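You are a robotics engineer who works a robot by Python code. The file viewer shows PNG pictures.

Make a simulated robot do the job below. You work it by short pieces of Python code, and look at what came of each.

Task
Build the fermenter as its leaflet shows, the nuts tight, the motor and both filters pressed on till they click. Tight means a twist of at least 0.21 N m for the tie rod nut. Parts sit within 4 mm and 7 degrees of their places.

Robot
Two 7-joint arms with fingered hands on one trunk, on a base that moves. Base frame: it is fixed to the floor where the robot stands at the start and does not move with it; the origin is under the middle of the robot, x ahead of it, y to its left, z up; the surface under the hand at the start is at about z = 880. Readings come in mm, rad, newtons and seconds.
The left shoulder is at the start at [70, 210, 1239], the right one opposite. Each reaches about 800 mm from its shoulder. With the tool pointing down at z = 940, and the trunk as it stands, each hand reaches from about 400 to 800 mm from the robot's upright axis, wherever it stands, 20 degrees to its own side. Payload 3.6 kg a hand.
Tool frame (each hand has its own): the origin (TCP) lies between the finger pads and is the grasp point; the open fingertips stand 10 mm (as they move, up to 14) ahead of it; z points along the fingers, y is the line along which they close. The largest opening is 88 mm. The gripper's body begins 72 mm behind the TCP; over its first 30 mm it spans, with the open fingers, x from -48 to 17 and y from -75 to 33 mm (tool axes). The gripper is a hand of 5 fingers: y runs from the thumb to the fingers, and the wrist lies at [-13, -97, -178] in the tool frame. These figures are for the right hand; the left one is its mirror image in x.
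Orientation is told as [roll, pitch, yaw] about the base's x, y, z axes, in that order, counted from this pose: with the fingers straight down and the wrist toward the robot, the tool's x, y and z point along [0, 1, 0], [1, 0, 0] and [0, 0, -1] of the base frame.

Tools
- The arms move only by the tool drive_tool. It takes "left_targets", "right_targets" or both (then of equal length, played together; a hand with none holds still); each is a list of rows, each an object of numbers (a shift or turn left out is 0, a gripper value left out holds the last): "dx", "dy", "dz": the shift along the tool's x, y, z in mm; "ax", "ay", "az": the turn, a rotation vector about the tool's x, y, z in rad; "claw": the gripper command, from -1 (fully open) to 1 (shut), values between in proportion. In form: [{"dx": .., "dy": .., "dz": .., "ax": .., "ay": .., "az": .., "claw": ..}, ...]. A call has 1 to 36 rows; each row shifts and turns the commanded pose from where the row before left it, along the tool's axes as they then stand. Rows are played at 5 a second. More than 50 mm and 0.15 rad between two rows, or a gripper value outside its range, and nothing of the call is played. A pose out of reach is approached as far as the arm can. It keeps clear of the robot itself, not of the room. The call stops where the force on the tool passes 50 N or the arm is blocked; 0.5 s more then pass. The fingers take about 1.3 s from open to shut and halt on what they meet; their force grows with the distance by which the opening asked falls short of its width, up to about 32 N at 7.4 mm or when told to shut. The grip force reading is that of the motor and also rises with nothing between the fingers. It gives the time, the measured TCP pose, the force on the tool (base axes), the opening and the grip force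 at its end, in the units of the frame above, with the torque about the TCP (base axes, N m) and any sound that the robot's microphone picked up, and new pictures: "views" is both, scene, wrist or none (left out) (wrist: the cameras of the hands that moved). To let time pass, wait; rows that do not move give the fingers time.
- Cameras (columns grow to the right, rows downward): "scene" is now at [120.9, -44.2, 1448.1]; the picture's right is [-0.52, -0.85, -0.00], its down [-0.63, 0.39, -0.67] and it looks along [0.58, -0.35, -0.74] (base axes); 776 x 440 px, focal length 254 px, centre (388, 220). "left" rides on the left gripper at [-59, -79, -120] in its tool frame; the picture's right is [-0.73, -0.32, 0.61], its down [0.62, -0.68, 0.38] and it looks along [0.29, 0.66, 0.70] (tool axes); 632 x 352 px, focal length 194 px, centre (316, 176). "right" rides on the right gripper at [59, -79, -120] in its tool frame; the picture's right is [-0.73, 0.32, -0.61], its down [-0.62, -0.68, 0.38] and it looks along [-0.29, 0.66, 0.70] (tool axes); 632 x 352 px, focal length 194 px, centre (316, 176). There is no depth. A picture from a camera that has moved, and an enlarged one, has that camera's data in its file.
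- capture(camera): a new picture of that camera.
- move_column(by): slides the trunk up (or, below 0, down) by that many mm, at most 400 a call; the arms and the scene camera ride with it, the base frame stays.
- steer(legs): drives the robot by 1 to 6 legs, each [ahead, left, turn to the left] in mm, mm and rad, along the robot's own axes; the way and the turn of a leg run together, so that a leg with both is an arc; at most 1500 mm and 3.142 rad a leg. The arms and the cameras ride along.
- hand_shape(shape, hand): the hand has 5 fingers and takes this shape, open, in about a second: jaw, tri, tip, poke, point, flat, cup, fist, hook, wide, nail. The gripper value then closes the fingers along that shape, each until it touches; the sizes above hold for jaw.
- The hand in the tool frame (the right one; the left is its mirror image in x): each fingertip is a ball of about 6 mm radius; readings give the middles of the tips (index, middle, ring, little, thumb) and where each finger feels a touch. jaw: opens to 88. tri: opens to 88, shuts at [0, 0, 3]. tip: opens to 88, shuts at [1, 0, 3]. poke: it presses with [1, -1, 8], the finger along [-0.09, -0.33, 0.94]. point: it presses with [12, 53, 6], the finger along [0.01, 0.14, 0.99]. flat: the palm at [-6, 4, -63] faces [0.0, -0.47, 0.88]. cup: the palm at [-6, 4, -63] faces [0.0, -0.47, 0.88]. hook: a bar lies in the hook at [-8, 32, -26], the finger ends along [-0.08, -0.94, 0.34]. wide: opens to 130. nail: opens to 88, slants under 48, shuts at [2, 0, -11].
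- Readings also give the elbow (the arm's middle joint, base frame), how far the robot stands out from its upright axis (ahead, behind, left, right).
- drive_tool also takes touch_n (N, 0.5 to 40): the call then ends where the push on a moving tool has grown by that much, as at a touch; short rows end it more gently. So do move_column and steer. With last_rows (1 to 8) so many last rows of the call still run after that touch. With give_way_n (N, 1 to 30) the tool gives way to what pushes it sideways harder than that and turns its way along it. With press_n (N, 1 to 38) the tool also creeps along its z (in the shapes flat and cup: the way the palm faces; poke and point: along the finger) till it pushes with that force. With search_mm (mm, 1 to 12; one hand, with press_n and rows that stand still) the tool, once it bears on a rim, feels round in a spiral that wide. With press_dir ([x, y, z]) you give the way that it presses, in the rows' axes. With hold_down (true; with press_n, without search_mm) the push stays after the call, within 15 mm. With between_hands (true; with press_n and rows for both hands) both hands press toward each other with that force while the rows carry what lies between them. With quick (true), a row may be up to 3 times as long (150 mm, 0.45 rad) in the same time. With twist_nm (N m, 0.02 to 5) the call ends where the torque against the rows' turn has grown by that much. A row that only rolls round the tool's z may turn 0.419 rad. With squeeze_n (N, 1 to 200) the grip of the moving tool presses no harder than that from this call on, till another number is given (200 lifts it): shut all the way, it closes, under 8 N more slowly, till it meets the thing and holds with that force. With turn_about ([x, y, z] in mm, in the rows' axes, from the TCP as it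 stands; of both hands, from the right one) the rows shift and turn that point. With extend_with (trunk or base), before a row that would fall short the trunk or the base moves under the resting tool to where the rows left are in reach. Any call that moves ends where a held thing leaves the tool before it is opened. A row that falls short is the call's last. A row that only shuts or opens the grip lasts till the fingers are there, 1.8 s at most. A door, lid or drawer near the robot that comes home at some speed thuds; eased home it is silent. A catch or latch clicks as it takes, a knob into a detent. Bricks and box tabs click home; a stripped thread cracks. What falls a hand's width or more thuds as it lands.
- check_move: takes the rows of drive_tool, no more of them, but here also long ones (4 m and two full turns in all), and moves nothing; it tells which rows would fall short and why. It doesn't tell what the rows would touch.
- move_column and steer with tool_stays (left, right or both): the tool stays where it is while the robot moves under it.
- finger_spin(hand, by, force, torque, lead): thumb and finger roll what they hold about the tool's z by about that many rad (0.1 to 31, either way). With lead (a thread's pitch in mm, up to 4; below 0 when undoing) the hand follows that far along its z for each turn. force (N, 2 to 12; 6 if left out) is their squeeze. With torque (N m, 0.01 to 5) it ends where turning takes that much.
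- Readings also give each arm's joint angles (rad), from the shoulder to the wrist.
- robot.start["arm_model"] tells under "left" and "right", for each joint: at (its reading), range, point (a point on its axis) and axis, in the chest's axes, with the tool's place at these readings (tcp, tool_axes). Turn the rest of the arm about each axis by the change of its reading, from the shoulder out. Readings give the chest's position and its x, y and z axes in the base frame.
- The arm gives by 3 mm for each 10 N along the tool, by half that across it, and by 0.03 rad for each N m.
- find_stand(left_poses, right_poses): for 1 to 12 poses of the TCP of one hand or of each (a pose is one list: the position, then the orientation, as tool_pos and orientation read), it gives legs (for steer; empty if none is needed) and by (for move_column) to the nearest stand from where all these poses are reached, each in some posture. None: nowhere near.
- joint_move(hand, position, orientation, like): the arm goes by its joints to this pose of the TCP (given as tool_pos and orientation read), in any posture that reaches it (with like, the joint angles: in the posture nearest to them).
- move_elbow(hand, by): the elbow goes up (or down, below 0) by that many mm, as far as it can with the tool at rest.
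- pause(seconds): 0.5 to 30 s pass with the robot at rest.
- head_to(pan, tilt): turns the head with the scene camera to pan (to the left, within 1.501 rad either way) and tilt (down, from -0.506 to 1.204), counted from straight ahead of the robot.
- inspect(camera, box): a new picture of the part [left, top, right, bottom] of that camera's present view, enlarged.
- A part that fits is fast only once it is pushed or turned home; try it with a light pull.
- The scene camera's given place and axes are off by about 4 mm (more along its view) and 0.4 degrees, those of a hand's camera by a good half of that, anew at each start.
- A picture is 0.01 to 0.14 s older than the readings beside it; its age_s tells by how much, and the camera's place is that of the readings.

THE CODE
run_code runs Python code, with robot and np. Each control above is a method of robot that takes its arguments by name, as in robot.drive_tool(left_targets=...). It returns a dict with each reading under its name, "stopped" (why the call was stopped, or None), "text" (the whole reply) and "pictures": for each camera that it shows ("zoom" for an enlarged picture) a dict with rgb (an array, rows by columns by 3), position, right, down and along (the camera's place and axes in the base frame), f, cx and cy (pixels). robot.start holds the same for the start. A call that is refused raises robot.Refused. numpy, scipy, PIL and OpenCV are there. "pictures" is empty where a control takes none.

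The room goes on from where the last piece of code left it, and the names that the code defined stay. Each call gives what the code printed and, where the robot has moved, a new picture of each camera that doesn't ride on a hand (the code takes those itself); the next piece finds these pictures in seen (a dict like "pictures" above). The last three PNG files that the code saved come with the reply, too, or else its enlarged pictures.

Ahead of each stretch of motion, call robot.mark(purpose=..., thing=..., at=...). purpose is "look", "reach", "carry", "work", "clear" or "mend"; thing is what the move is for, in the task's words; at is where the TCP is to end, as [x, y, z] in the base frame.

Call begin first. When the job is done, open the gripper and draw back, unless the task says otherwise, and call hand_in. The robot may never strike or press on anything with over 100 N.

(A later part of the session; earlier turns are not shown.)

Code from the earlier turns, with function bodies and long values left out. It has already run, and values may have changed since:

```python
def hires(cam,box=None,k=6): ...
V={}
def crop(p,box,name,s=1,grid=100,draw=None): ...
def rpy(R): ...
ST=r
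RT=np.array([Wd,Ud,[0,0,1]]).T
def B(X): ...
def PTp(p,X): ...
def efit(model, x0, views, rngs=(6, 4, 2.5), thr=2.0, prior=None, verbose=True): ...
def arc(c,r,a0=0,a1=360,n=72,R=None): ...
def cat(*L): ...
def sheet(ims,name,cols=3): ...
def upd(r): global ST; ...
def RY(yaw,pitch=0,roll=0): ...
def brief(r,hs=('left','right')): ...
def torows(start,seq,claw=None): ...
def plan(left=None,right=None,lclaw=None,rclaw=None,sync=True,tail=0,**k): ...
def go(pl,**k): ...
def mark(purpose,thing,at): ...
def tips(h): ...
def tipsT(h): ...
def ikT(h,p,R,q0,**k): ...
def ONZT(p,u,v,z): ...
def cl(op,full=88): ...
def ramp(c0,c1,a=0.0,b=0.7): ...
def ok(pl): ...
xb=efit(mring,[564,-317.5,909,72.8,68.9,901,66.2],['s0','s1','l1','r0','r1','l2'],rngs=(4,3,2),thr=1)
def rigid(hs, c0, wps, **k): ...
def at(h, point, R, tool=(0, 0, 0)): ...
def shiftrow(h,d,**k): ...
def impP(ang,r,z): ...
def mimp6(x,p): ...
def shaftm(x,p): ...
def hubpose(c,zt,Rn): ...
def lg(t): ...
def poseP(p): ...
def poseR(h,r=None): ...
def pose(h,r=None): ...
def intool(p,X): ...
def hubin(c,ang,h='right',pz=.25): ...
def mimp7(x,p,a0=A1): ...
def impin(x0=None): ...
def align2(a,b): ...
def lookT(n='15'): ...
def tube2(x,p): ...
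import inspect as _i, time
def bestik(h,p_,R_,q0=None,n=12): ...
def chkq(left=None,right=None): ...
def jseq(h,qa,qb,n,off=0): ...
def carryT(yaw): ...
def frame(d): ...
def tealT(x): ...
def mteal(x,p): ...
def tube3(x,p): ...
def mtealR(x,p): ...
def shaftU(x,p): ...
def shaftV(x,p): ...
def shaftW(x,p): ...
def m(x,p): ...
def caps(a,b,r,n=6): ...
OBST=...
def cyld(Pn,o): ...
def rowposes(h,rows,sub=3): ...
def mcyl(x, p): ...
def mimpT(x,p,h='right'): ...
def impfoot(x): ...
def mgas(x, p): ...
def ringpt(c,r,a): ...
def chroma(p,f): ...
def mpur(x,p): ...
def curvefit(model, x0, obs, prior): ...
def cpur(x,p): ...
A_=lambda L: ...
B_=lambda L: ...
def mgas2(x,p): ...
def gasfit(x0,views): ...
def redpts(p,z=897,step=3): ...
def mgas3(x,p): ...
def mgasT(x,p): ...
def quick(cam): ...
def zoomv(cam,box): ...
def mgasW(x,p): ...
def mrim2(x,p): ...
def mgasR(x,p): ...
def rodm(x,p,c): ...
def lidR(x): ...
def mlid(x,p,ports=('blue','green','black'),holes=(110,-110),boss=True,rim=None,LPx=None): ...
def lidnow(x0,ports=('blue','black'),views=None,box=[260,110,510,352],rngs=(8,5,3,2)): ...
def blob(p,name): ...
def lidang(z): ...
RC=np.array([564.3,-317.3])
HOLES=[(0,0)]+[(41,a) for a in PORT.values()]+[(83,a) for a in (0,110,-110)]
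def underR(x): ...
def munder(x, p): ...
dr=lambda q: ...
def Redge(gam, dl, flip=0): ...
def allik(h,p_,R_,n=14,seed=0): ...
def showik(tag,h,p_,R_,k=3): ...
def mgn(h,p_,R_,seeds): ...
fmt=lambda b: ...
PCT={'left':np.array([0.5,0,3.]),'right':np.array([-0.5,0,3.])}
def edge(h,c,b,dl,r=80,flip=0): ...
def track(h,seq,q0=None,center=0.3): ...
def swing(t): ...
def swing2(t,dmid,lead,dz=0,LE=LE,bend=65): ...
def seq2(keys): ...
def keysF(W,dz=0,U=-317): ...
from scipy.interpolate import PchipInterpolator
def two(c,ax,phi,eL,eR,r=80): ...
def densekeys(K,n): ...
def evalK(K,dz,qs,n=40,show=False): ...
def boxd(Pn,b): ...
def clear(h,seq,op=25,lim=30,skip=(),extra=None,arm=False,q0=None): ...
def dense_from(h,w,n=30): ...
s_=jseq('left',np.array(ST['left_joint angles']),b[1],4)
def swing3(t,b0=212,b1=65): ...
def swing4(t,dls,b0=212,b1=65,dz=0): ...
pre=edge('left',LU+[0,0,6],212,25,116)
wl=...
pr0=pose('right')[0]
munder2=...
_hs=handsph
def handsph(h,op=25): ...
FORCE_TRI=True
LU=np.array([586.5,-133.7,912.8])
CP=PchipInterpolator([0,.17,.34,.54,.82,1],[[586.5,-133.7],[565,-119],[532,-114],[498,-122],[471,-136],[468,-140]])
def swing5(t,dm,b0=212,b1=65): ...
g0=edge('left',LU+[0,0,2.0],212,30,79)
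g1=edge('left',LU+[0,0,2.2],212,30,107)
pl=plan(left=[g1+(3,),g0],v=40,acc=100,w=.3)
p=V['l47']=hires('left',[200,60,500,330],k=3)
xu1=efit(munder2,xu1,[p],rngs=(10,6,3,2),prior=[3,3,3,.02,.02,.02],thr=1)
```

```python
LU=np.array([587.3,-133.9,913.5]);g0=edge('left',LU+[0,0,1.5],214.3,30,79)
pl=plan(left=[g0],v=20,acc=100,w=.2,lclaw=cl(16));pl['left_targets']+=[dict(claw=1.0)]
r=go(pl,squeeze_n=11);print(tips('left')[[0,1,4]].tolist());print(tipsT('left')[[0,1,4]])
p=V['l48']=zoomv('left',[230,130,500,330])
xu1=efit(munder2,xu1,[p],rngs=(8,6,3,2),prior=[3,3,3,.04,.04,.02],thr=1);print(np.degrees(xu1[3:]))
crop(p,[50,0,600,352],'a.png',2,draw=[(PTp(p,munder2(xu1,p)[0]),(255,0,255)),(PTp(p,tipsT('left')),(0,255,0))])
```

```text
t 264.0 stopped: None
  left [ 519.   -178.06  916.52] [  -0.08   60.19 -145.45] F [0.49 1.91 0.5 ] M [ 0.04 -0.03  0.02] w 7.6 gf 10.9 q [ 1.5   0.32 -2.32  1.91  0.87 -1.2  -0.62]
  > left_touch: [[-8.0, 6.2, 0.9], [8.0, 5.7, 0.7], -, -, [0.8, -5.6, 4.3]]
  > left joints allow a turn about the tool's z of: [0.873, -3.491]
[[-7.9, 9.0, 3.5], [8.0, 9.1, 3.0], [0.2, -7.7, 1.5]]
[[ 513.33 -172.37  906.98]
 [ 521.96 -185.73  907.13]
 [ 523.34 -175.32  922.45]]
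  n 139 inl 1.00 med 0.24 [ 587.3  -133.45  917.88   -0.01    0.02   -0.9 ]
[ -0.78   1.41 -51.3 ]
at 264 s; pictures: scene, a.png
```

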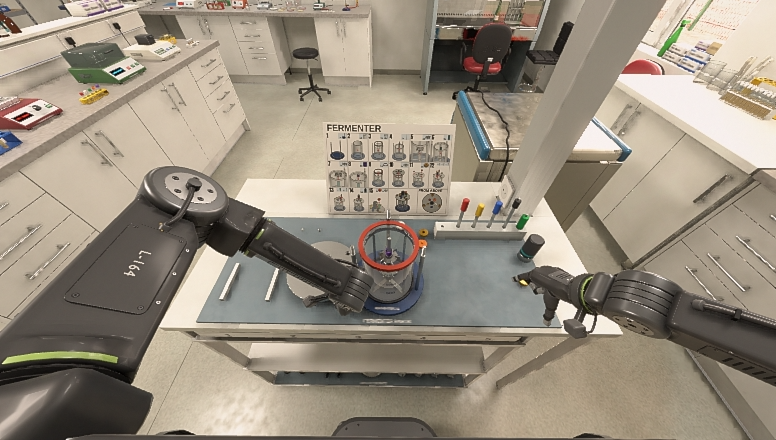

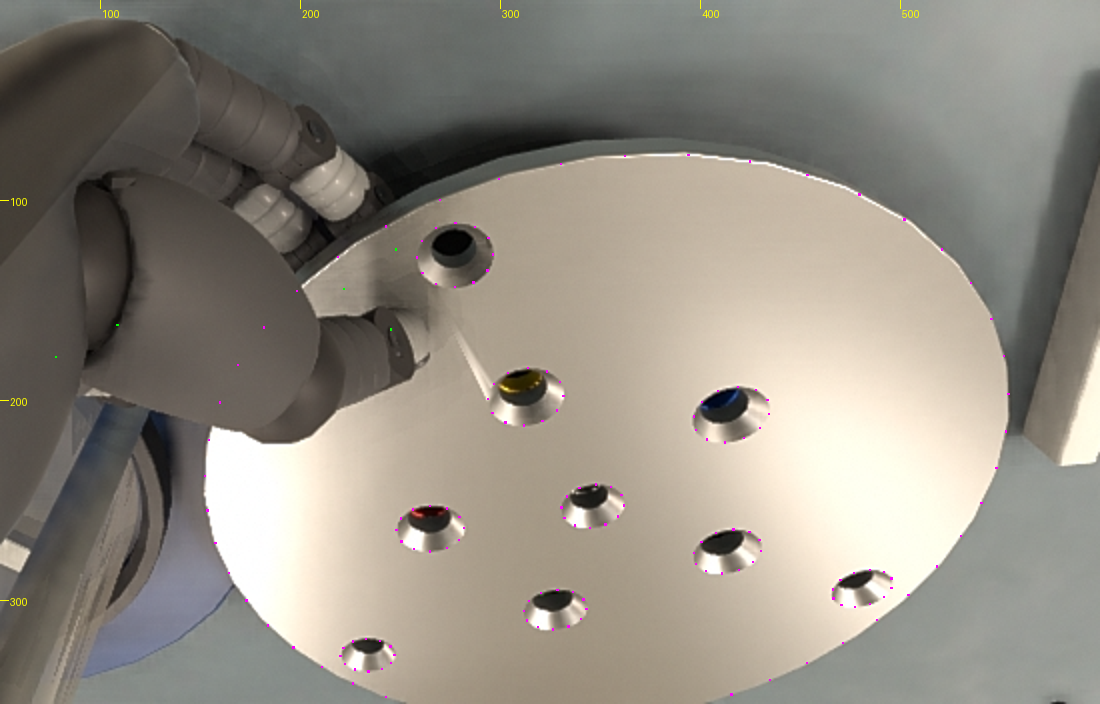

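```python
def trail(P_,b,z,dl): return edge('left',np.r_[P_,z],b,dl,91)
def smoothrows(f,n):
    s=np.linspace(0,1,n+1)[1:];s=s*s*(3-2*s)*.6+.4*s;return [f(t) for t in s]
ph,Rh=pose('left');pc=ph+Rh@PCT['left'];b0=214.5;P0=pc[:2]-91*np.array([np.cos(np.radians(b0)),np.sin(np.radians(b0))]);print(pc,P0)
def tract(P_,bs,ds):
    out=[np.array(P_,float)]
    for b,d in zip(bs[1:],np.diff(ds)): out.append(out[-1]+d*np.array([np.cos(np.radians(b)),np.sin(np.radians(b))]))
    return np.array(out)
tt=np.linspace(0,1,200);bs=PchipInterpolator([0,.3,.45,.85,1],[b0,187,182.5,183,176])(tt);ds=PchipInterpolator([0,.24,.4,.85,1],[0,1,18,112,122])(tt);Ps=tract(P0,bs,ds)
f1=lambda t:trail([np.interp(t,tt,Ps[:,0]),np.interp(t,tt,Ps[:,1])],np.interp(t,tt,bs),pc[2]+np.interp(t,[0,1],[0,3]),30-4*t)
cen=Ps+12*np.stack([np.cos(np.radians(bs)),np.sin(np.radians(bs))],1);print('gap',np.hypot(*(cen-[535.8,-239.3]).T).min()-101.4,Ps[-1])
s1=smoothrows(f1,17);pl=dict(left_targets=torows(pose('left'),s1));clear('left',s1,4,skip=('lid',))
if ok(pl):
    mark('mend','lid',s1[-1][0]);r=go(pl);print(tips('left')[[0,1,4]].tolist())
    p=V['l49']=zoomv('left',[230,130,500,330]);ph,Rh=pose('left');pc=ph+Rh@PCT['left']
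    x0=np.r_[pc[:2]-79*np.array([np.cos(np.radians(176)),np.sin(np.radians(176))]),918,0,.04,np.radians(176-360+94.3)]
    xu1=efit(munder2,x0,[p],rngs=(12,8,6,3,2),prior=[3,3,3,.04,.04,.05],thr=1);print(np.degrees(xu1[3:]),x0)
    crop(p,[50,0,600,352],'a.png',2,draw=[(PTp(p,munder2(xu1,p)[0]),(255,0,255)),(PTp(p,tipsT('left')),(0,255,0))])
```

```text
[ 521.43 -177.    915.03] [ 596.43 -125.45]
gap 8.497613895429069 [ 474.67 -131.96]
left clear {'rodA': (19.7, 0, [38.0, -3.0, -42.0]), 'base': (13.0, 0, [38.0, 16.0, -44.0]), 'table': (7.6, 0, [8.0, 29.0, -27.0])} of 17 
t 268.0 stopped: None
  left [ 381.73 -125.56  918.55] [  0.5   63.73 176.38] F [ 3.3   0.11 -1.1 ] M [-0.01 -0.08 -0.01] w 7.1 gf 11.3 q [ 1.28  0.78 -2.54  2.43 -0.01 -1.34 -1.01]
  > left_touch: [[-7.1, 5.9, 1.2], [7.4, 5.8, 0.5], -, -, [1.1, -3.5, 3.3]]
  > left joints allow a turn about the tool's z of: [0.0, -6.283]
[[-6.8, 9.5, 2.8], [8.0, 9.1, 3.0], [1.0, -8.0, 2.0]]
  n 151 inl 0.98 med 0.23 [ 464.37 -132.76  918.44    0.01    0.04   -1.56]
[  0.42   2.44 -89.15] [ 463.19 -131.76  918.      0.      0.04   -1.57]
at 268 s; pictures: scene, a.png
```

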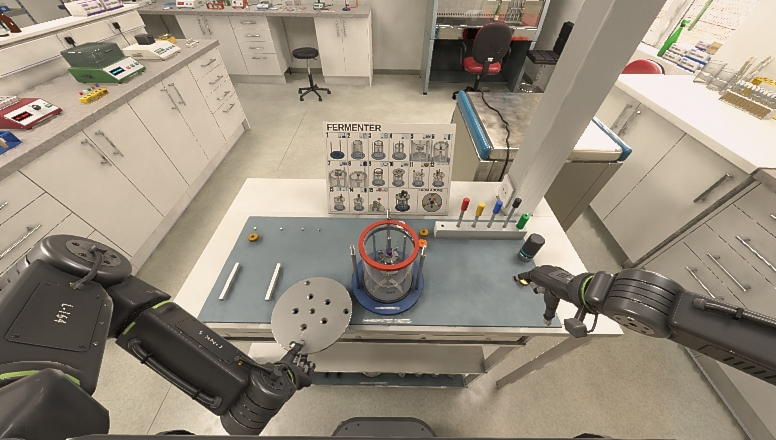

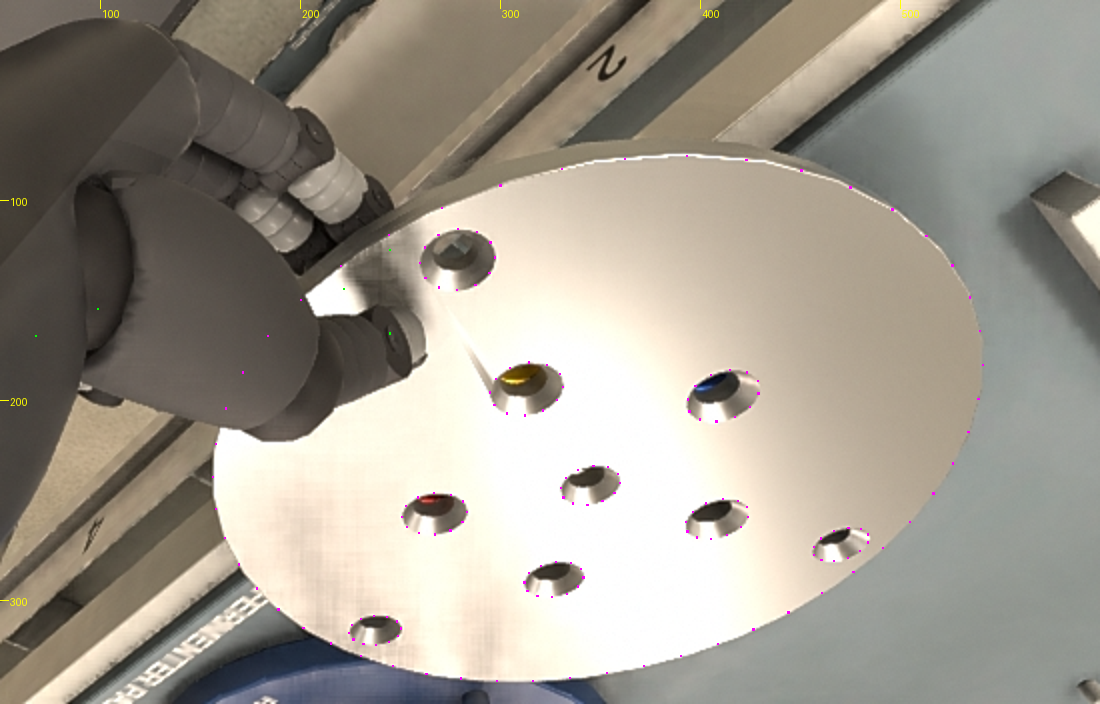

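```python
ph,Rh=pose('left');pc=ph+Rh@PCT['left'];b0=176.4;P1=pc[:2]-91*np.array([np.cos(np.radians(b0)),np.sin(np.radians(b0))])+[-0.6,0];print(pc,P1)
def f2(t,dm):
    b=b0+(65-b0)*min(t/.93,1);push=np.interp(t,[0,.8,1],[0,0,13])
    z=np.interp(b,[65,72,88,135,176.4],[914.5,918.5,927,927,pc[2]]);dl=np.interp(b,[65,78,98,115,140,176.4],[29,25,dm+3,dm,dm,26.3])
    return trail(P1-push*np.array([np.cos(np.radians(70)),np.sin(np.radians(70))]),b,z,dl)
for dm in (4,6,8,10,12,14,16,18):
    s2=smoothrows(lambda t:f2(t,dm),28);pl=dict(left_targets=torows(pose('left'),s2))
    print(dm,round(max(np.linalg.norm([w['ax'],w['ay'],w['az']]) for w in pl['left_targets']),3),robot.check_move(**pl)['text'].split('\n')[0][:150])
clear('left',smoothrows(lambda t:f2(t,10),28),4,skip=('lid',))
```

```text
[ 384.38 -126.25  917.22] [ 474.6  -131.97]
4 0.121 every row is in reach
6 0.115 every row is in reach
8 0.11 every row is in reach
10 0.105 every row is in reach
12 0.101 every row is in reach
14 0.098 left hand would fall short: row 13, 14, 15, 16, 17, 18, 19, 20, 21, 22, 23, 24, 25 (row 13: joint 3 at its end (1 is at the shoulder); short by 6.0 mm
16 0.098 left hand would fall short: row 13, 14, 15, 16, 17, 18, 19, 20, 21, 22, 23, 24, 25 (row 13: joint 3, 7 at its end (1 is at the shoulder); short by 5.0
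18 0.098 left hand would fall short: row 13, 14, 15, 16, 17, 18, 19, 20, 21, 22, 23, 24, 25 (row 13: joint 3, 7 at its end (1 is at the shoulder); short by 5.0
left clear {'bar1': (-3.6, 22, [8.0, 29.0, -27.0]), 'table': (6.4, 27, [8.0, 29.0, -27.0])} of 28
at 268 s; pictures: scene
```

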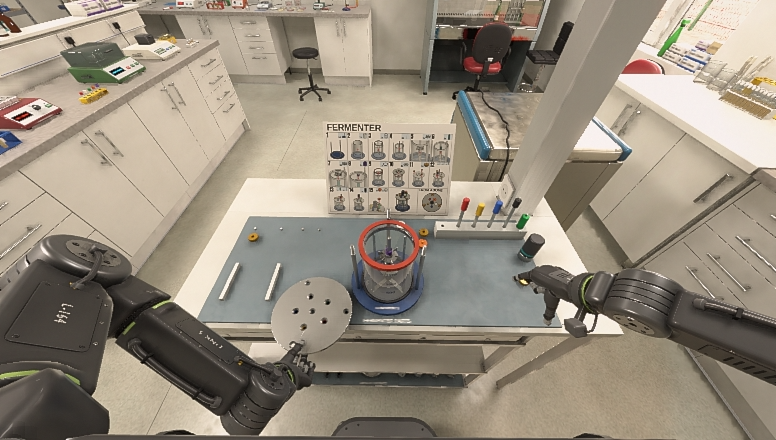

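```python
def f2(t,dm=8.5):
    b=b0+(65-b0)*min(t/.9,1);push=np.interp(t,[0,.72,.92],[0,0,14])
    z=np.interp(t,[0,.33,.86,1],[pc[2],927,927,914.8]);dl=np.interp(b,[65,78,98,115,140,176.4],[29,25,dm+3,dm,dm,26.3])
    return trail(P1-push*np.array([np.cos(np.radians(73)),np.sin(np.radians(73))]),b,z,dl)
s2=smoothrows(f2,29);pl=dict(left_targets=torows(pose('left'),s2));clear('left',s2,4,skip=('lid',))
if ok(pl):
    mark('mend','lid',s2[-1][0]);r=go(pl);print(tips('left')[[0,1,4]].tolist())
    p=V['l50']=zoomv('left',[230,130,500,330]);ph,Rh=pose('left');pc2=ph+Rh@PCT['left']
    x0=np.r_[pc2[:2]-80*np.array([np.cos(np.radians(65)),np.sin(np.radians(65))]),917,0,0,np.radians(65+94.3)]
    ps=V['s50']=hires('scene',[260,265,370,360])
    xu1=efit(munder2,x0,[p],rngs=(12,8,6,3,2),prior=[3,3,3,.04,.04,.05],thr=1);print(np.degrees(xu1[3:]),x0)
    xu2=efit(munder2,xu1,[ps],rngs=(12,8,6,3,2),prior=[3,3,.01,.04,.04,.05],thr=1);print(np.degrees(xu2[3:]))
    sheet([crop(p,[50,0,600,352],None,1.6,draw=[(PTp(p,munder2(xu1,p)[0]),(255,0,255)),(PTp(p,tipsT('left')),(0,255,0))]),crop(ps,[0,0,774,570],None,1,draw=[(PTp(ps,munder2(xu2,ps)[0]),(255,0,255))])],'a.png',2)
```

```text
left clear {'bar1': (2.8, 28, [8.0, 28.0, -36.0]), 'table': (6.3, 14, [8.0, 29.0, -27.0])} of 29 
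t 275.6 stopped: None
  left [511.98 -58.   919.33] [-0.   60.69 64.64] F [1.8  3.53 2.1 ] M [-0.1   0.05 -0.05] w 7.4 gf 10.6 q [ 0.91  1.04 -1.4   1.5  -1.44  1.17 -1.7 ]
  > left_touch: [[-7.9, 6.0, 1.7], [7.7, 6.4, 1.4], -, -, [1.0, -3.9, 3.2]]
  > left joints allow a turn about the tool's z of: [0.873, -0.873]
[[-6.8, 9.7, 2.9], [8.0, 9.1, 3.0], [1.2, -7.0, 1.8]]
  n 143 inl 0.94 med 0.19 [ 471.39 -129.89  918.65    0.04   -0.03    2.73]
[  2.31  -1.71 156.55] [ 476.6  -132.66  917.      0.      0.      2.78]
  n 153 inl 1.00 med 0.23 [ 469.47 -129.24  918.65    0.04   -0.03    2.73]
[  2.47  -1.69 156.61]
at 276 s; pictures: scene, a.png
```

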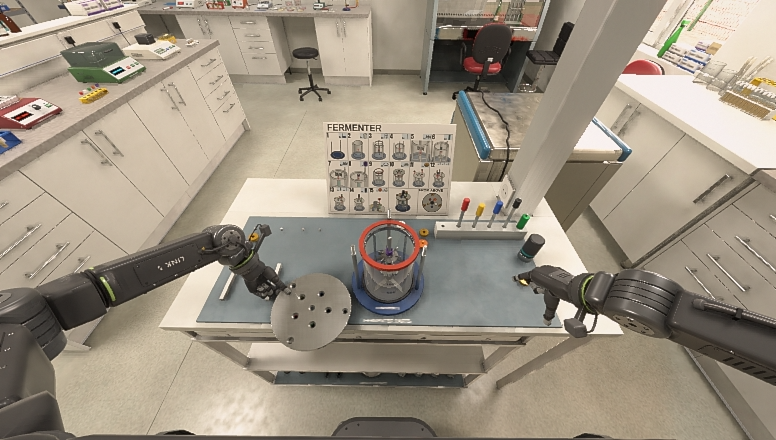

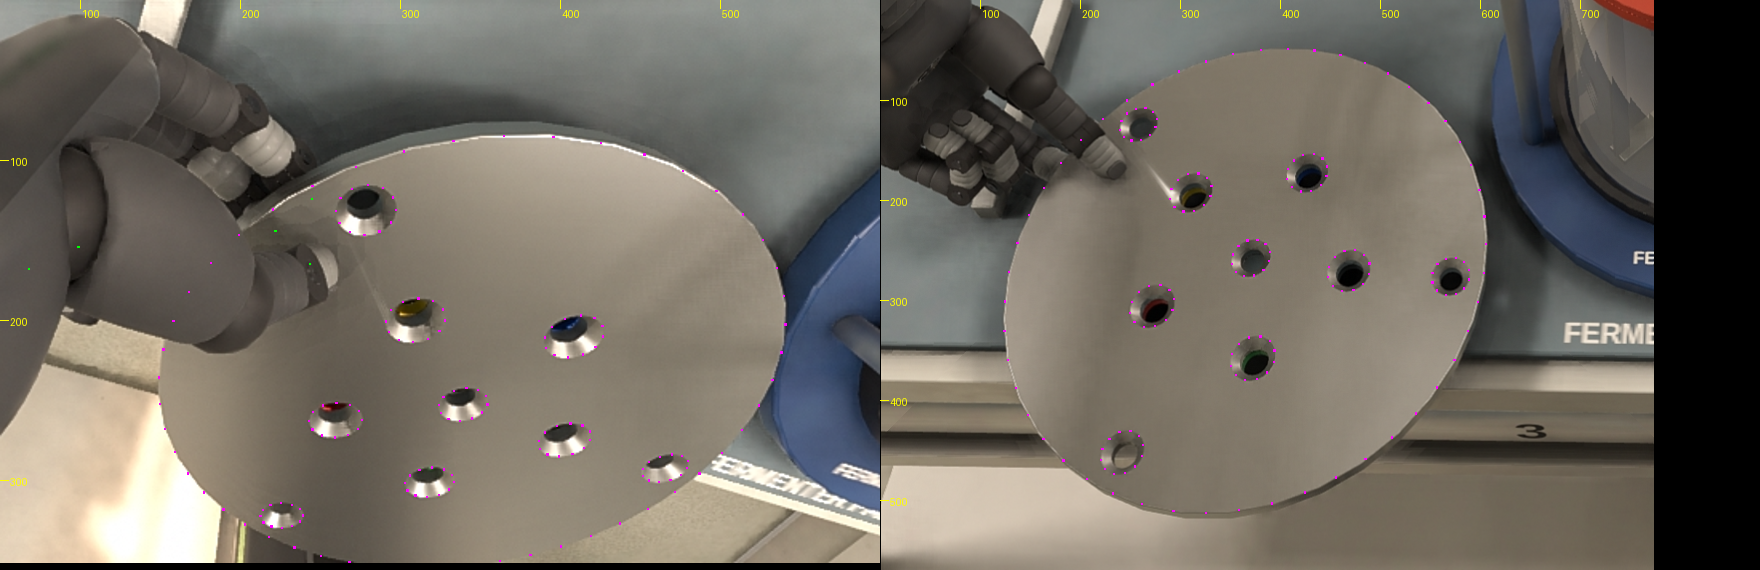

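```python
LC=np.array([470.5,-129.6]);ph,Rh=pose('left');pcL=ph+Rh@PCT['left'];bL=np.degrees(np.arctan2(*(pcL[:2]-LC)[::-1]));print(pcL,bL,np.linalg.norm(pcL[:2]-LC))
OBST['lid']=(470.5,-129.6,96.4,900,920)
def edgeR(r,z,dl,yaw=66): return at('right',np.r_[ringpt(LC,r,bL+180),z],Redge(yaw,dl),PCT['right'])
gR=edgeR(79,912,26);preR=edgeR(122,920,28)
bR=mgn('right',*preR,[[.84,.52,-1.7,2.08,-2.63,1.05,.58]]);print(bR[0],bR[1]);clear('right',[preR,gR],18,skip=('lid',),arm=True,q0=bR[1])
qa=np.array(ST['right_joint angles'])
for hq,gm,dl in (([390,-350,980],66,35),([395,-310,975],66,33),([398,-280,960],66,31)):
    qb=mgn('right',np.array(hq,float),Redge(gm,dl),[bR[1],bR[1]+[.4,0,0,0,.4,0,0]])
    js=jseq('right',qa,qb[1],20);print(qb[1].round(2),round(qb[0],2),[x[0].round(0).tolist() for x in js[1::3]]);clear('right',js,88,lim=70)
```

```text
[510.41 -60.15 917.86] 60.114983084564905 80.09719504981337
0.26581661039291093 [ 1.01  0.39 -1.89  2.06 -2.6   1.07  0.78]
right clear {'vessel': (22.5, 1, [59.0, -79.0, -120.0]), 'table': (3.3, 1, [-8.0, 15.0, 3.0])} of 2 ik err 0 margin 0.27
[ 1.27  0.72 -2.    2.43 -2.42  1.12  0.75] 0.08 [[489.0, -572.0, 1052.0], [499.0, -483.0, 1082.0], [453.0, -401.0, 1092.0], [385.0, -358.0, 1071.0], [339.0, -354.0, 1028.0], [344.0, -361.0, 988.0], [390.0, -350.0, 980.0]]
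right clear {'rodC': (28.7, 5, [-8.0, 50.0, 3.0]), 'vessel': (51.0, 5, [0.0, 50.0, 2.0]), 'table': (60.6, 19, [0.0, 50.0, 2.0])} of 20 
[ 1.28  0.57 -2.01  2.35 -2.45  1.11  0.86] 0.16 [[492.0, -570.0, 1050.0], [503.0, -476.0, 1079.0], [457.0, -390.0, 1086.0], [388.0, -344.0, 1063.0], [344.0, -335.0, 1019.0], [351.0, -334.0, 979.0], [395.0, -310.0, 975.0]]
right clear {'rodC': (21.5, 5, [-8.0, 50.0, 3.0]), 'vessel': (41.6, 5, [0.0, 50.0, 2.0]), 'table': (52.5, 19, [0.0, 50.0, 2.0])} of 20 
[ 1.22  0.48 -1.99  2.26 -2.5   1.09  0.88] 0.25 [[493.0, -571.0, 1048.0], [507.0, -475.0, 1072.0], [462.0, -387.0, 1074.0], [394.0, -337.0, 1048.0], [351.0, -324.0, 1002.0], [357.0, -315.0, 962.0], [398.0, -280.0, 960.0]]
right clear {'rodC': (15.0, 5, [-8.0, 50.0, 3.0]), 'vessel': (31.7, 6, [-8.0, 50.0, 3.0]), 'base': (67.1, 19, [0.0, 50.0, 2.0]), 'table': (39.1, 19, [0.0, 50.0, 2.0])} of 20
at 276 s; pictures: none, as the robot has not moved
```

```python
hp=np.array([425,-640,1030.]);Rp=RY(35);qa2=ikT('right',hp,Rp,qa,center=.1);print(qa2[0].round(2),qa2[2])
hq=np.array([390,-330,978.]);Rq=Redge(66,34);qb=mgn('right',hq,Rq,[bR[1],bR[1]+[.4,0,0,0,.4,0,0]]);print(qb[1].round(2),qb[0])
clear('right',jseq('right',qa2[0],qb[1],20),18,lim=90)
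mark('mend','lid',gR[0]);r=upd(robot.hand_shape(shape='tri',hand='right'))
pl=plan(right=[(hp,Rp)],rclaw=cl(17),v=40,acc=100,w=.3,n=5)
if ok(pl): r=go(pl)
qa3=np.array(ST['right_joint angles']);clear('right',jseq('right',qa3,qb[1],20),18,lim=90)
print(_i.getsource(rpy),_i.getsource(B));print(RT, ST['right_orientation'],rpy(RT@pose('right')[1]))
```

```text
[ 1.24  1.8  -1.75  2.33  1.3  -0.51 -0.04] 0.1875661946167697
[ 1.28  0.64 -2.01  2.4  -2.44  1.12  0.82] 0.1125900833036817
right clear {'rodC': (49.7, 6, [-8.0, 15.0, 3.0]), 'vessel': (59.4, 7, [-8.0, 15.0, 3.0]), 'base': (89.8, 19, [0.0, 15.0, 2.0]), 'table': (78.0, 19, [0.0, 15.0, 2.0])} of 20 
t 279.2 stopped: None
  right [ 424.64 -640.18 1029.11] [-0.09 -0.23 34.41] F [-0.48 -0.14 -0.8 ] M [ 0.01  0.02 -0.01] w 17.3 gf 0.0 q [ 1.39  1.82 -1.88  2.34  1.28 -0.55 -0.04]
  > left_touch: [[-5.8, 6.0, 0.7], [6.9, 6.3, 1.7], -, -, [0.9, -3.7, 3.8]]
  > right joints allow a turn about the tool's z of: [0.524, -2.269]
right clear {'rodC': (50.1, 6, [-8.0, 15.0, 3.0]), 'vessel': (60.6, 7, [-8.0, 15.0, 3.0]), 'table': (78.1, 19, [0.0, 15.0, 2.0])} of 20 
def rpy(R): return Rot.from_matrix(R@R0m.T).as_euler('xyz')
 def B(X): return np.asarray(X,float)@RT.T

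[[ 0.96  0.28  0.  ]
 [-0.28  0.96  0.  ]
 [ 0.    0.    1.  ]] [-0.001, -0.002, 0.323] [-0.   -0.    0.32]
at 279 s; pictures: scene
```

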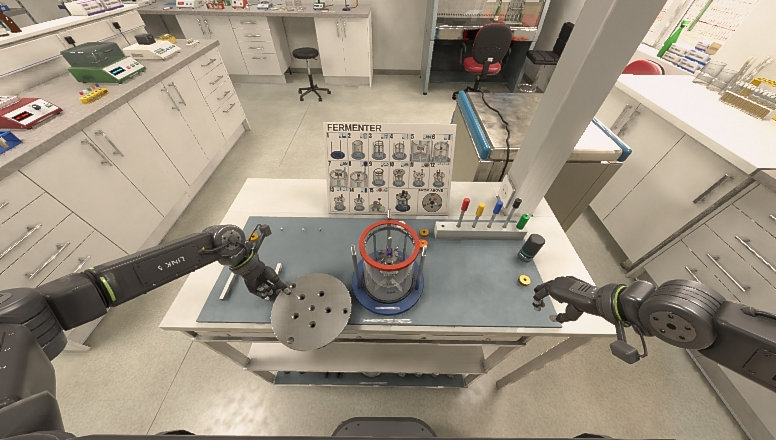

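```python
r=upd(robot.joint_move(hand='right',position=[float(v) for v in B(hq)],orientation=[float(v) for v in rpy(RT@Rq)],like=[float(v) for v in qb[1]]));brief(r)
pl=plan(right=[(preR[0]+[-4,-10,14],preR[1],10),preR],v=120,acc=250,w=.5);print(ok(pl));clear('right',pl,17,arm=True)
```

```text
t 283.2 stopped: None
  left [513.52 -57.28 917.07] [-0.39 60.72 64.31] F [0.84 2.53 1.9 ] M [-0.1   0.05 -0.02] w 7.8 gf 10.8 q [ 0.93  1.04 -1.42  1.51 -1.43  1.16 -1.7 ]
  right [ 388.7  -329.47  979.61] [   0.32   56.15 -113.59] F [-0.37  0.21  0.2 ] M [0.02 0.02 0.  ] w 17.2 gf 0.1 q [ 1.22  0.65 -1.95  2.4  -2.45  1.16  0.78]
  > left_touch: [[-6.2, 5.7, 0.9], [5.8, 6.1, 1.3], -, -, [1.0, -4.0, 2.7]]
True
right clear {'lid': (15.7, 16, [0.0, -14.0, 2.0]), 'table': (19.4, 16, [0.0, 14.0, 2.0])} of 17 ik err 0 margin 0.10
at 283 s; pictures: scene
```

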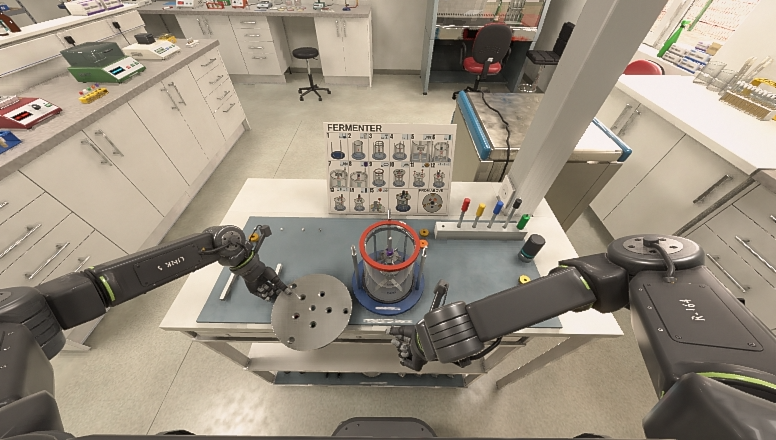

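```python
preR=edgeR(120,915,27)
pl=plan(right=[(preR[0]+[-4,-10,10],preR[1],10),preR],v=120,acc=250,w=.5,rclaw=cl(19));r=go(pl);print(tipsT('right')[[0,1,4]])
pr_=V['r51']=zoomv('right',[130,130,400,330]);p=V['l51']=zoomv('left',[230,130,500,330])
xu1=efit(munder2,xu1,[p],rngs=(8,6,3,2),prior=[3,3,3,.04,.04,.05],thr=1);print(np.degrees(xu1[3:]))
xu2=efit(munder2,xu1,[pr_],rngs=(8,6,3,2),prior=[3,3,3,.04,.04,.05],thr=1);print(np.degrees(xu2[3:]))
sheet([crop(p,[50,0,600,352],None,1.6,draw=[(PTp(p,munder2(xu1,p)[0]),(255,0,255)),(PTp(p,tipsT('right')),(0,255,0))]),crop(pr_,[50,0,600,352],None,1.6,draw=[(PTp(pr_,munder2(xu2,pr_)[0]),(255,0,255)),(PTp(pr_,tipsT('right')),(0,255,0))])],'a.png',2)
```

```text
t 285.4 stopped: None
  right [ 411.18 -237.49  914.1 ] [  -0.41   62.59 -114.42] F [-0.4  0.3 -0.3] M [0.02 0.01 0.  ] w 18.5 gf 0.0 q [ 1.03  0.38 -1.93  2.04 -2.62  1.03  0.82]
  > left_touch: [[-5.8, 5.6, 1.9], [6.5, 6.5, 1.5], -, -, [1.1, -4.4, 3.6]]
  > right joints allow a turn about the tool's z of: [4.538, -0.349]
[[ 416.12 -244.44  898.97]
 [ 403.4  -237.38  899.49]
 [ 415.38 -228.92  927.06]]
  n 142 inl 0.96 med 0.24 [ 471.31 -131.33  918.37    0.05   -0.01    2.74]
[  2.71  -0.4  157.19]
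  n 143 inl 0.97 med 0.24 [ 470.53 -131.7   916.29    0.05   -0.01    2.74]
[  2.69  -0.34 157.13]
at 285 s; pictures: scene, a.png
```

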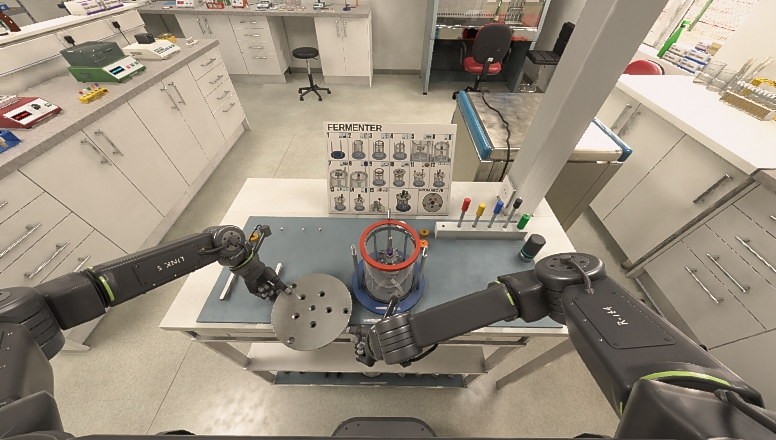

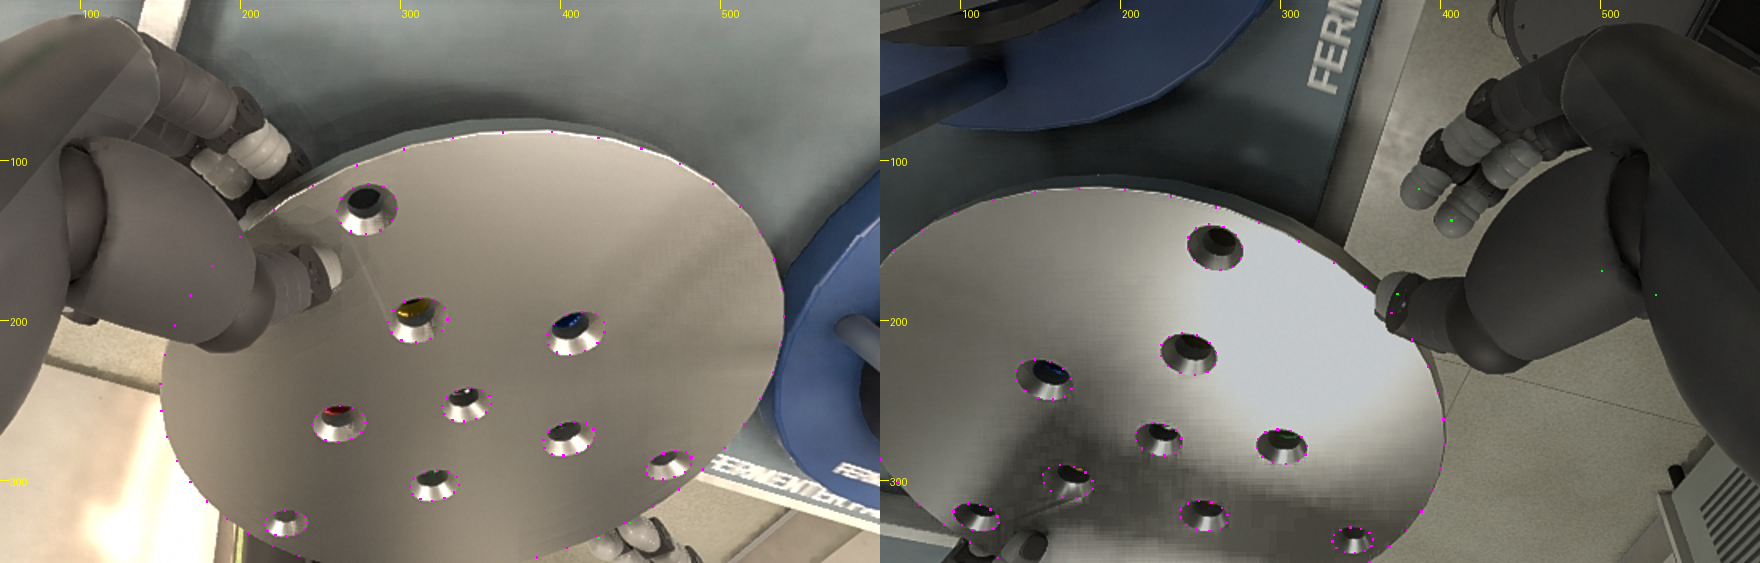

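```python
print(ONZT(pr_,365.6,0,885),ONZT(pr_,340.6,156,885))
LC=np.array([471.2,-130.6]);AX=62.5
gL=edge('left',np.r_[LC,914.6],AX,29,78.5);gR=edge('right',np.r_[LC,911.5],AX+180,27,78.5);g1=edge('right',np.r_[LC,911.3],AX+180,27,108)
plR=plan(right=[g1+(4,),gR],v=38,acc=100,w=.3);n=len(plR['right_targets'])
plL=plan(left=[gL],v=15,acc=60,w=.2,n=n-3)['left_targets'];pl=dict(left_targets=[dict(claw=cl(14)),{},{}]+plL,**plR)
clear('right',pl,19,skip=('lid',));clear('left',pl,14,skip=('lid',))
if ok(pl):
    r=go(pl,touch_n=7)
    pr_=V['r52']=zoomv('right',[130,130,400,330]);p=V['l52']=zoomv('left',[230,130,500,330])
    xu1=efit(munder2,xu1,[p],rngs=(8,6,3,2),prior=[3,3,3,.04,.04,.05],thr=1);print(np.degrees(xu1[3:]))
    xu2=efit(munder2,xu1-[1,0,2,0,0,0],[pr_],rngs=(8,6,3,2),prior=[3,3,3,.04,.04,.05],thr=1);print(np.degrees(xu2[3:]))
    for h,x in (('left',xu1),('right',xu2)):
        a,R_=pose(h);d=a+R_@PCT[h]-x[:3];print(h,'r %.1f bearing %.1f dz %.1f'%(np.hypot(*d[:2]),np.degrees(np.arctan2(d[1],d[0])),d[2]))
    sheet([crop(p,[50,0,600,352],None,1.6,draw=[(PTp(p,munder2(xu1,p)[0]),(255,0,255)),(PTp(p,tipsT('left')),(0,255,0))]),crop(pr_,[50,0,600,352],None,1.6,draw=[(PTp(pr_,munder2(xu2,pr_)[0]),(255,0,255)),(PTp(pr_,tipsT('right')),(0,255,0))])],'a.png',2)
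```

```text
[ 442.22 -291.05  885.  ] [ 430.76 -204.23  885.  ]
right clear {'vessel': (23.1, 16, [59.0, -79.0, -120.0]), 'table': (1.5, 16, [-8.0, 20.0, -3.0])} of 17 
left clear {'bar1': (-1.9, 15, [8.0, 32.0, -36.0]), 'table': (2.1, 16, [8.0, 34.0, -27.0])} of 17 
t 287.7 stopped: None
  left [510.26 -61.19 913.81] [ 0.06 60.73 62.67] F [ 0.36  0.21 -0.1 ] M [ 0.03 -0.03 -0.03] w 13.8 gf 0.2 q [ 0.93  1.03 -1.42  1.5  -1.44  1.17 -1.72]
  right [ 433.97 -202.18  914.39] [  -0.35   63.02 -117.89] F [ 0.78 -0.19  0.5 ] M [-0.02  0.04  0.  ] w 18.5 gf 0.0 q [ 1.03  0.26 -1.89  1.92 -2.58  1.04  0.85]
  > left_touch: [-, [8.4, 40.1, -41.3], -, -, -]
  > left joints allow a turn about the tool's z of: [0.873, -0.873]
  > right joints allow a turn about the tool's z of: [4.189, -0.873]
  n 142 inl 0.96 med 0.21 [ 473.16 -129.91  916.52    0.      0.      2.74]
[  0.23   0.06 157.06]
  n 144 inl 0.99 med 0.23 [ 471.99 -128.71  917.78    0.      0.      2.74]
[  0.08   0.07 156.99]
left r 75.5 bearing 62.0 dz -4.2
right r 80.0 bearing -117.7 dz -4.8
at 288 s; pictures: scene, a.png
```

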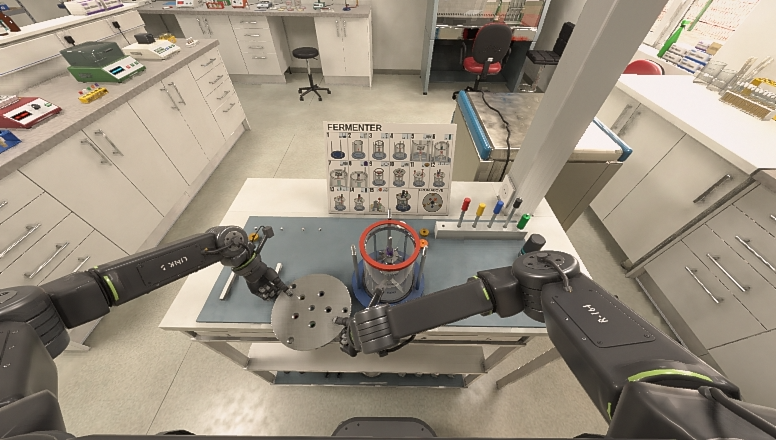

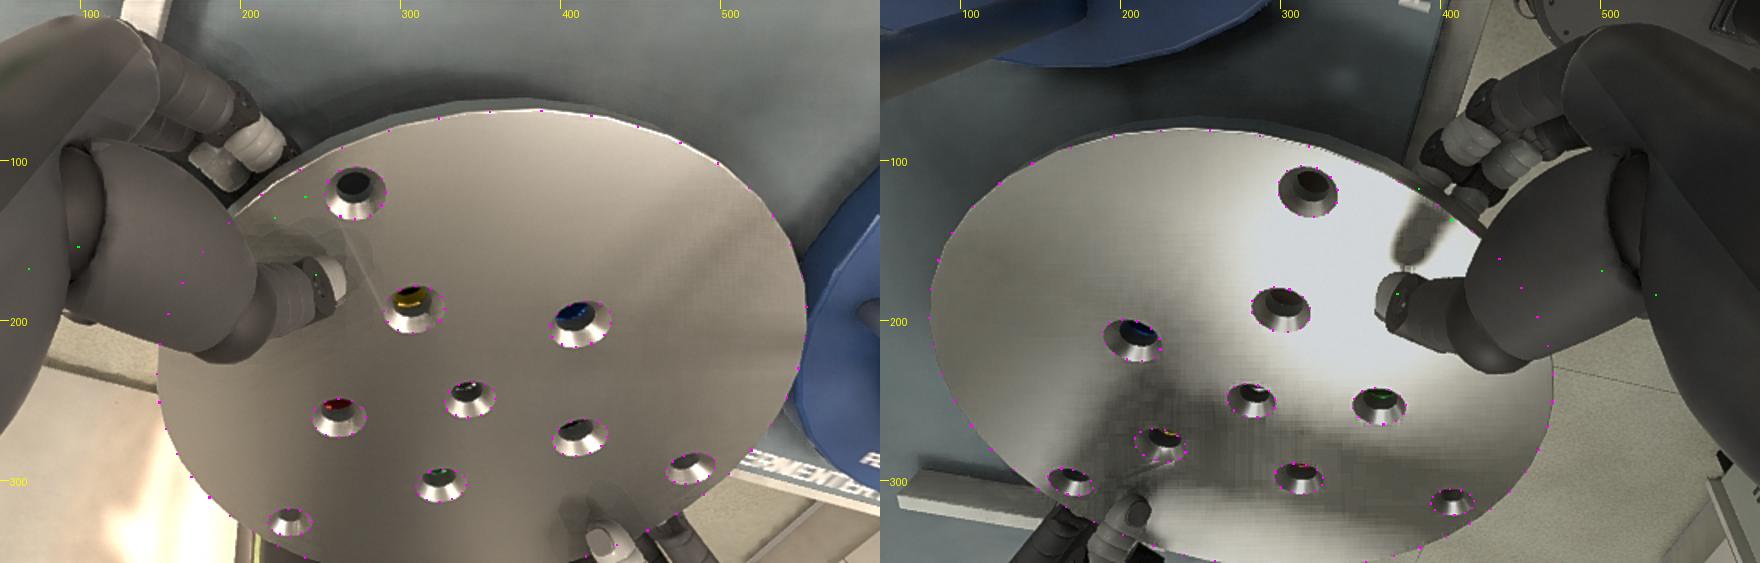

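```python
dL=np.array([np.cos(np.radians(62)),np.sin(np.radians(62)),0])*3.6+[0,0,1]
r=go(dict(left_targets=[shiftrow('left',dL/2),shiftrow('left',dL/2,claw=cl(12)),dict(claw=1.0)],right_targets=[dict(claw=cl(15)),dict(claw=cl(12)),dict(claw=1.0)]),squeeze_n=11)
def pcs(): return {h:pose(h)[0]+pose(h)[1]@PCT[h] for h in ('left','right')}
PP=pcs();c0=(PP['left']+PP['right'])/2;print(PP,np.linalg.norm(PP['left']-PP['right']))
mark('carry','lid',[564,-317,1072]);pl=rigid(['left','right'],c0,[(c0+[2,0,30],None)],v=45,acc=100)
for k in pl: pl[k]+=[{},{}]
r=go(pl)
def lidcheck(xg):
    global pr_,p
    pr_=zoomv('right',[130,130,400,330]);p=zoomv('left',[230,130,500,330]);o=[]
    for h,q in (('left',p),('right',pr_)):
        x=efit(munder2,xg,[q],rngs=(10,6,3,2),prior=[3,3,3,.04,.04,.05],thr=1);a,R_=pose(h);d=underR(x).T@(a+R_@PCT[h]-x[:3]);print(h,np.degrees(x[3:]),'r %.1f lid angle %.1f dz %.1f'%(np.hypot(*d[:2]),np.degrees(np.arctan2(d[1],d[0])),d[2]));o.append(x)
    sheet([crop(q,[50,0,600,352],None,1.6,draw=[(PTp(q,munder2(x,q)[0]),(255,0,255))]) for q,x in zip((p,pr_),o)],'a.png',2);return o
o=lidcheck((xu1+xu2)/2+[2,0,29,0,0,0]);print(tips('left')[[0,1,4]].tolist(),tips('right')[[0,1,4]].tolist())
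```

```text
t 289.6 stopped: None
  left [510.23 -59.19 915.15] [-0.08 61.17 62.46] F [-0.91 -1.92 -0.4 ] M [-0.04  0.04 -0.04] w 5.3 gf 10.6 q [ 0.93  1.03 -1.42  1.49 -1.42  1.18 -1.74]
  right [ 434.07 -202.59  914.35] [  -0.33   63.08 -117.86] F [ 0.56 -0.88 -0.9 ] M [ 0.02 -0.02  0.04] w 11.6 gf 11.3 q [ 1.03  0.26 -1.89  1.92 -2.58  1.04  0.85]
  > left_touch: [[-8.3, 6.0, 2.8], [8.0, 6.0, 0.8], -, -, [0.1, -4.3, 4.0]]
  > right_touch: [[7.2, 6.9, 0.7], [-7.2, 5.2, 0.8], -, -, [-0.5, -3.9, 3.2]]
  > left joints allow a turn about the tool's z of: [0.873, -0.873]
  > right joints allow a turn about the tool's z of: [4.189, -0.873]
{'left': array([508.58, -61.29, 913.7 ]), 'right': array([ 434.87, -199.98,  912.99])} 157.06448167900774
t 292.0 stopped: None
  left [513.66 -56.96 946.64] [-0.04 61.15 62.52] F [ 0.91  1.92 -3.  ] M [-0.11  0.05 -0.01] w 5.1 gf 10.9 q [ 0.97  1.07 -1.4   1.56 -1.41  1.23 -1.7 ]
  right [ 436.32 -201.65  941.84] [  -0.11   62.91 -117.67] F [-0.93 -1.1  -3.4 ] M [ 0.01 -0.01  0.02] w 10.3 gf 10.7 q [ 1.07  0.27 -1.85  1.99 -2.52  1.1   0.85]
  > left_mean force: [0.28, -0.1, -2.8]
  > left_touch: [[-8.3, 12.4, -11.7], [8.2, 7.0, 2.1], -, -, [0.2, -4.0, 3.8]]
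  > right_mean force: [-0.57, -0.07, -3.74]
  > right_touch: [[6.8, 6.9, 0.4], [-7.9, 6.5, 1.3], -, -, [-0.1, -2.7, 2.3]]
  > left joints allow a turn about the tool's z of: [1.047, -0.873]
  > right joints allow a turn about the tool's z of: [4.189, -0.873]
  n 145 inl 0.96 med 0.24 [ 475.35 -127.89  947.93    0.01   -0.03    2.75]
left [  0.35  -1.63 157.39] r 77.9 lid angle 95.4 dz 4.2
  n 145 inl 0.98 med 0.21 [ 473.06 -127.66  944.8     0.     -0.03    2.75]
right [  0.09  -1.6  157.45] r 80.0 lid angle -85.8 dz 3.2
[[-8.0, 9.7, 3.8], [8.0, 9.5, 2.3], [-0.4, -7.1, 1.7]] [[6.8, 10.1, 3.3], [-7.6, 10.4, 2.6], [0.7, -7.7, 1.0]]
at 292 s; pictures: scene, a.png
```

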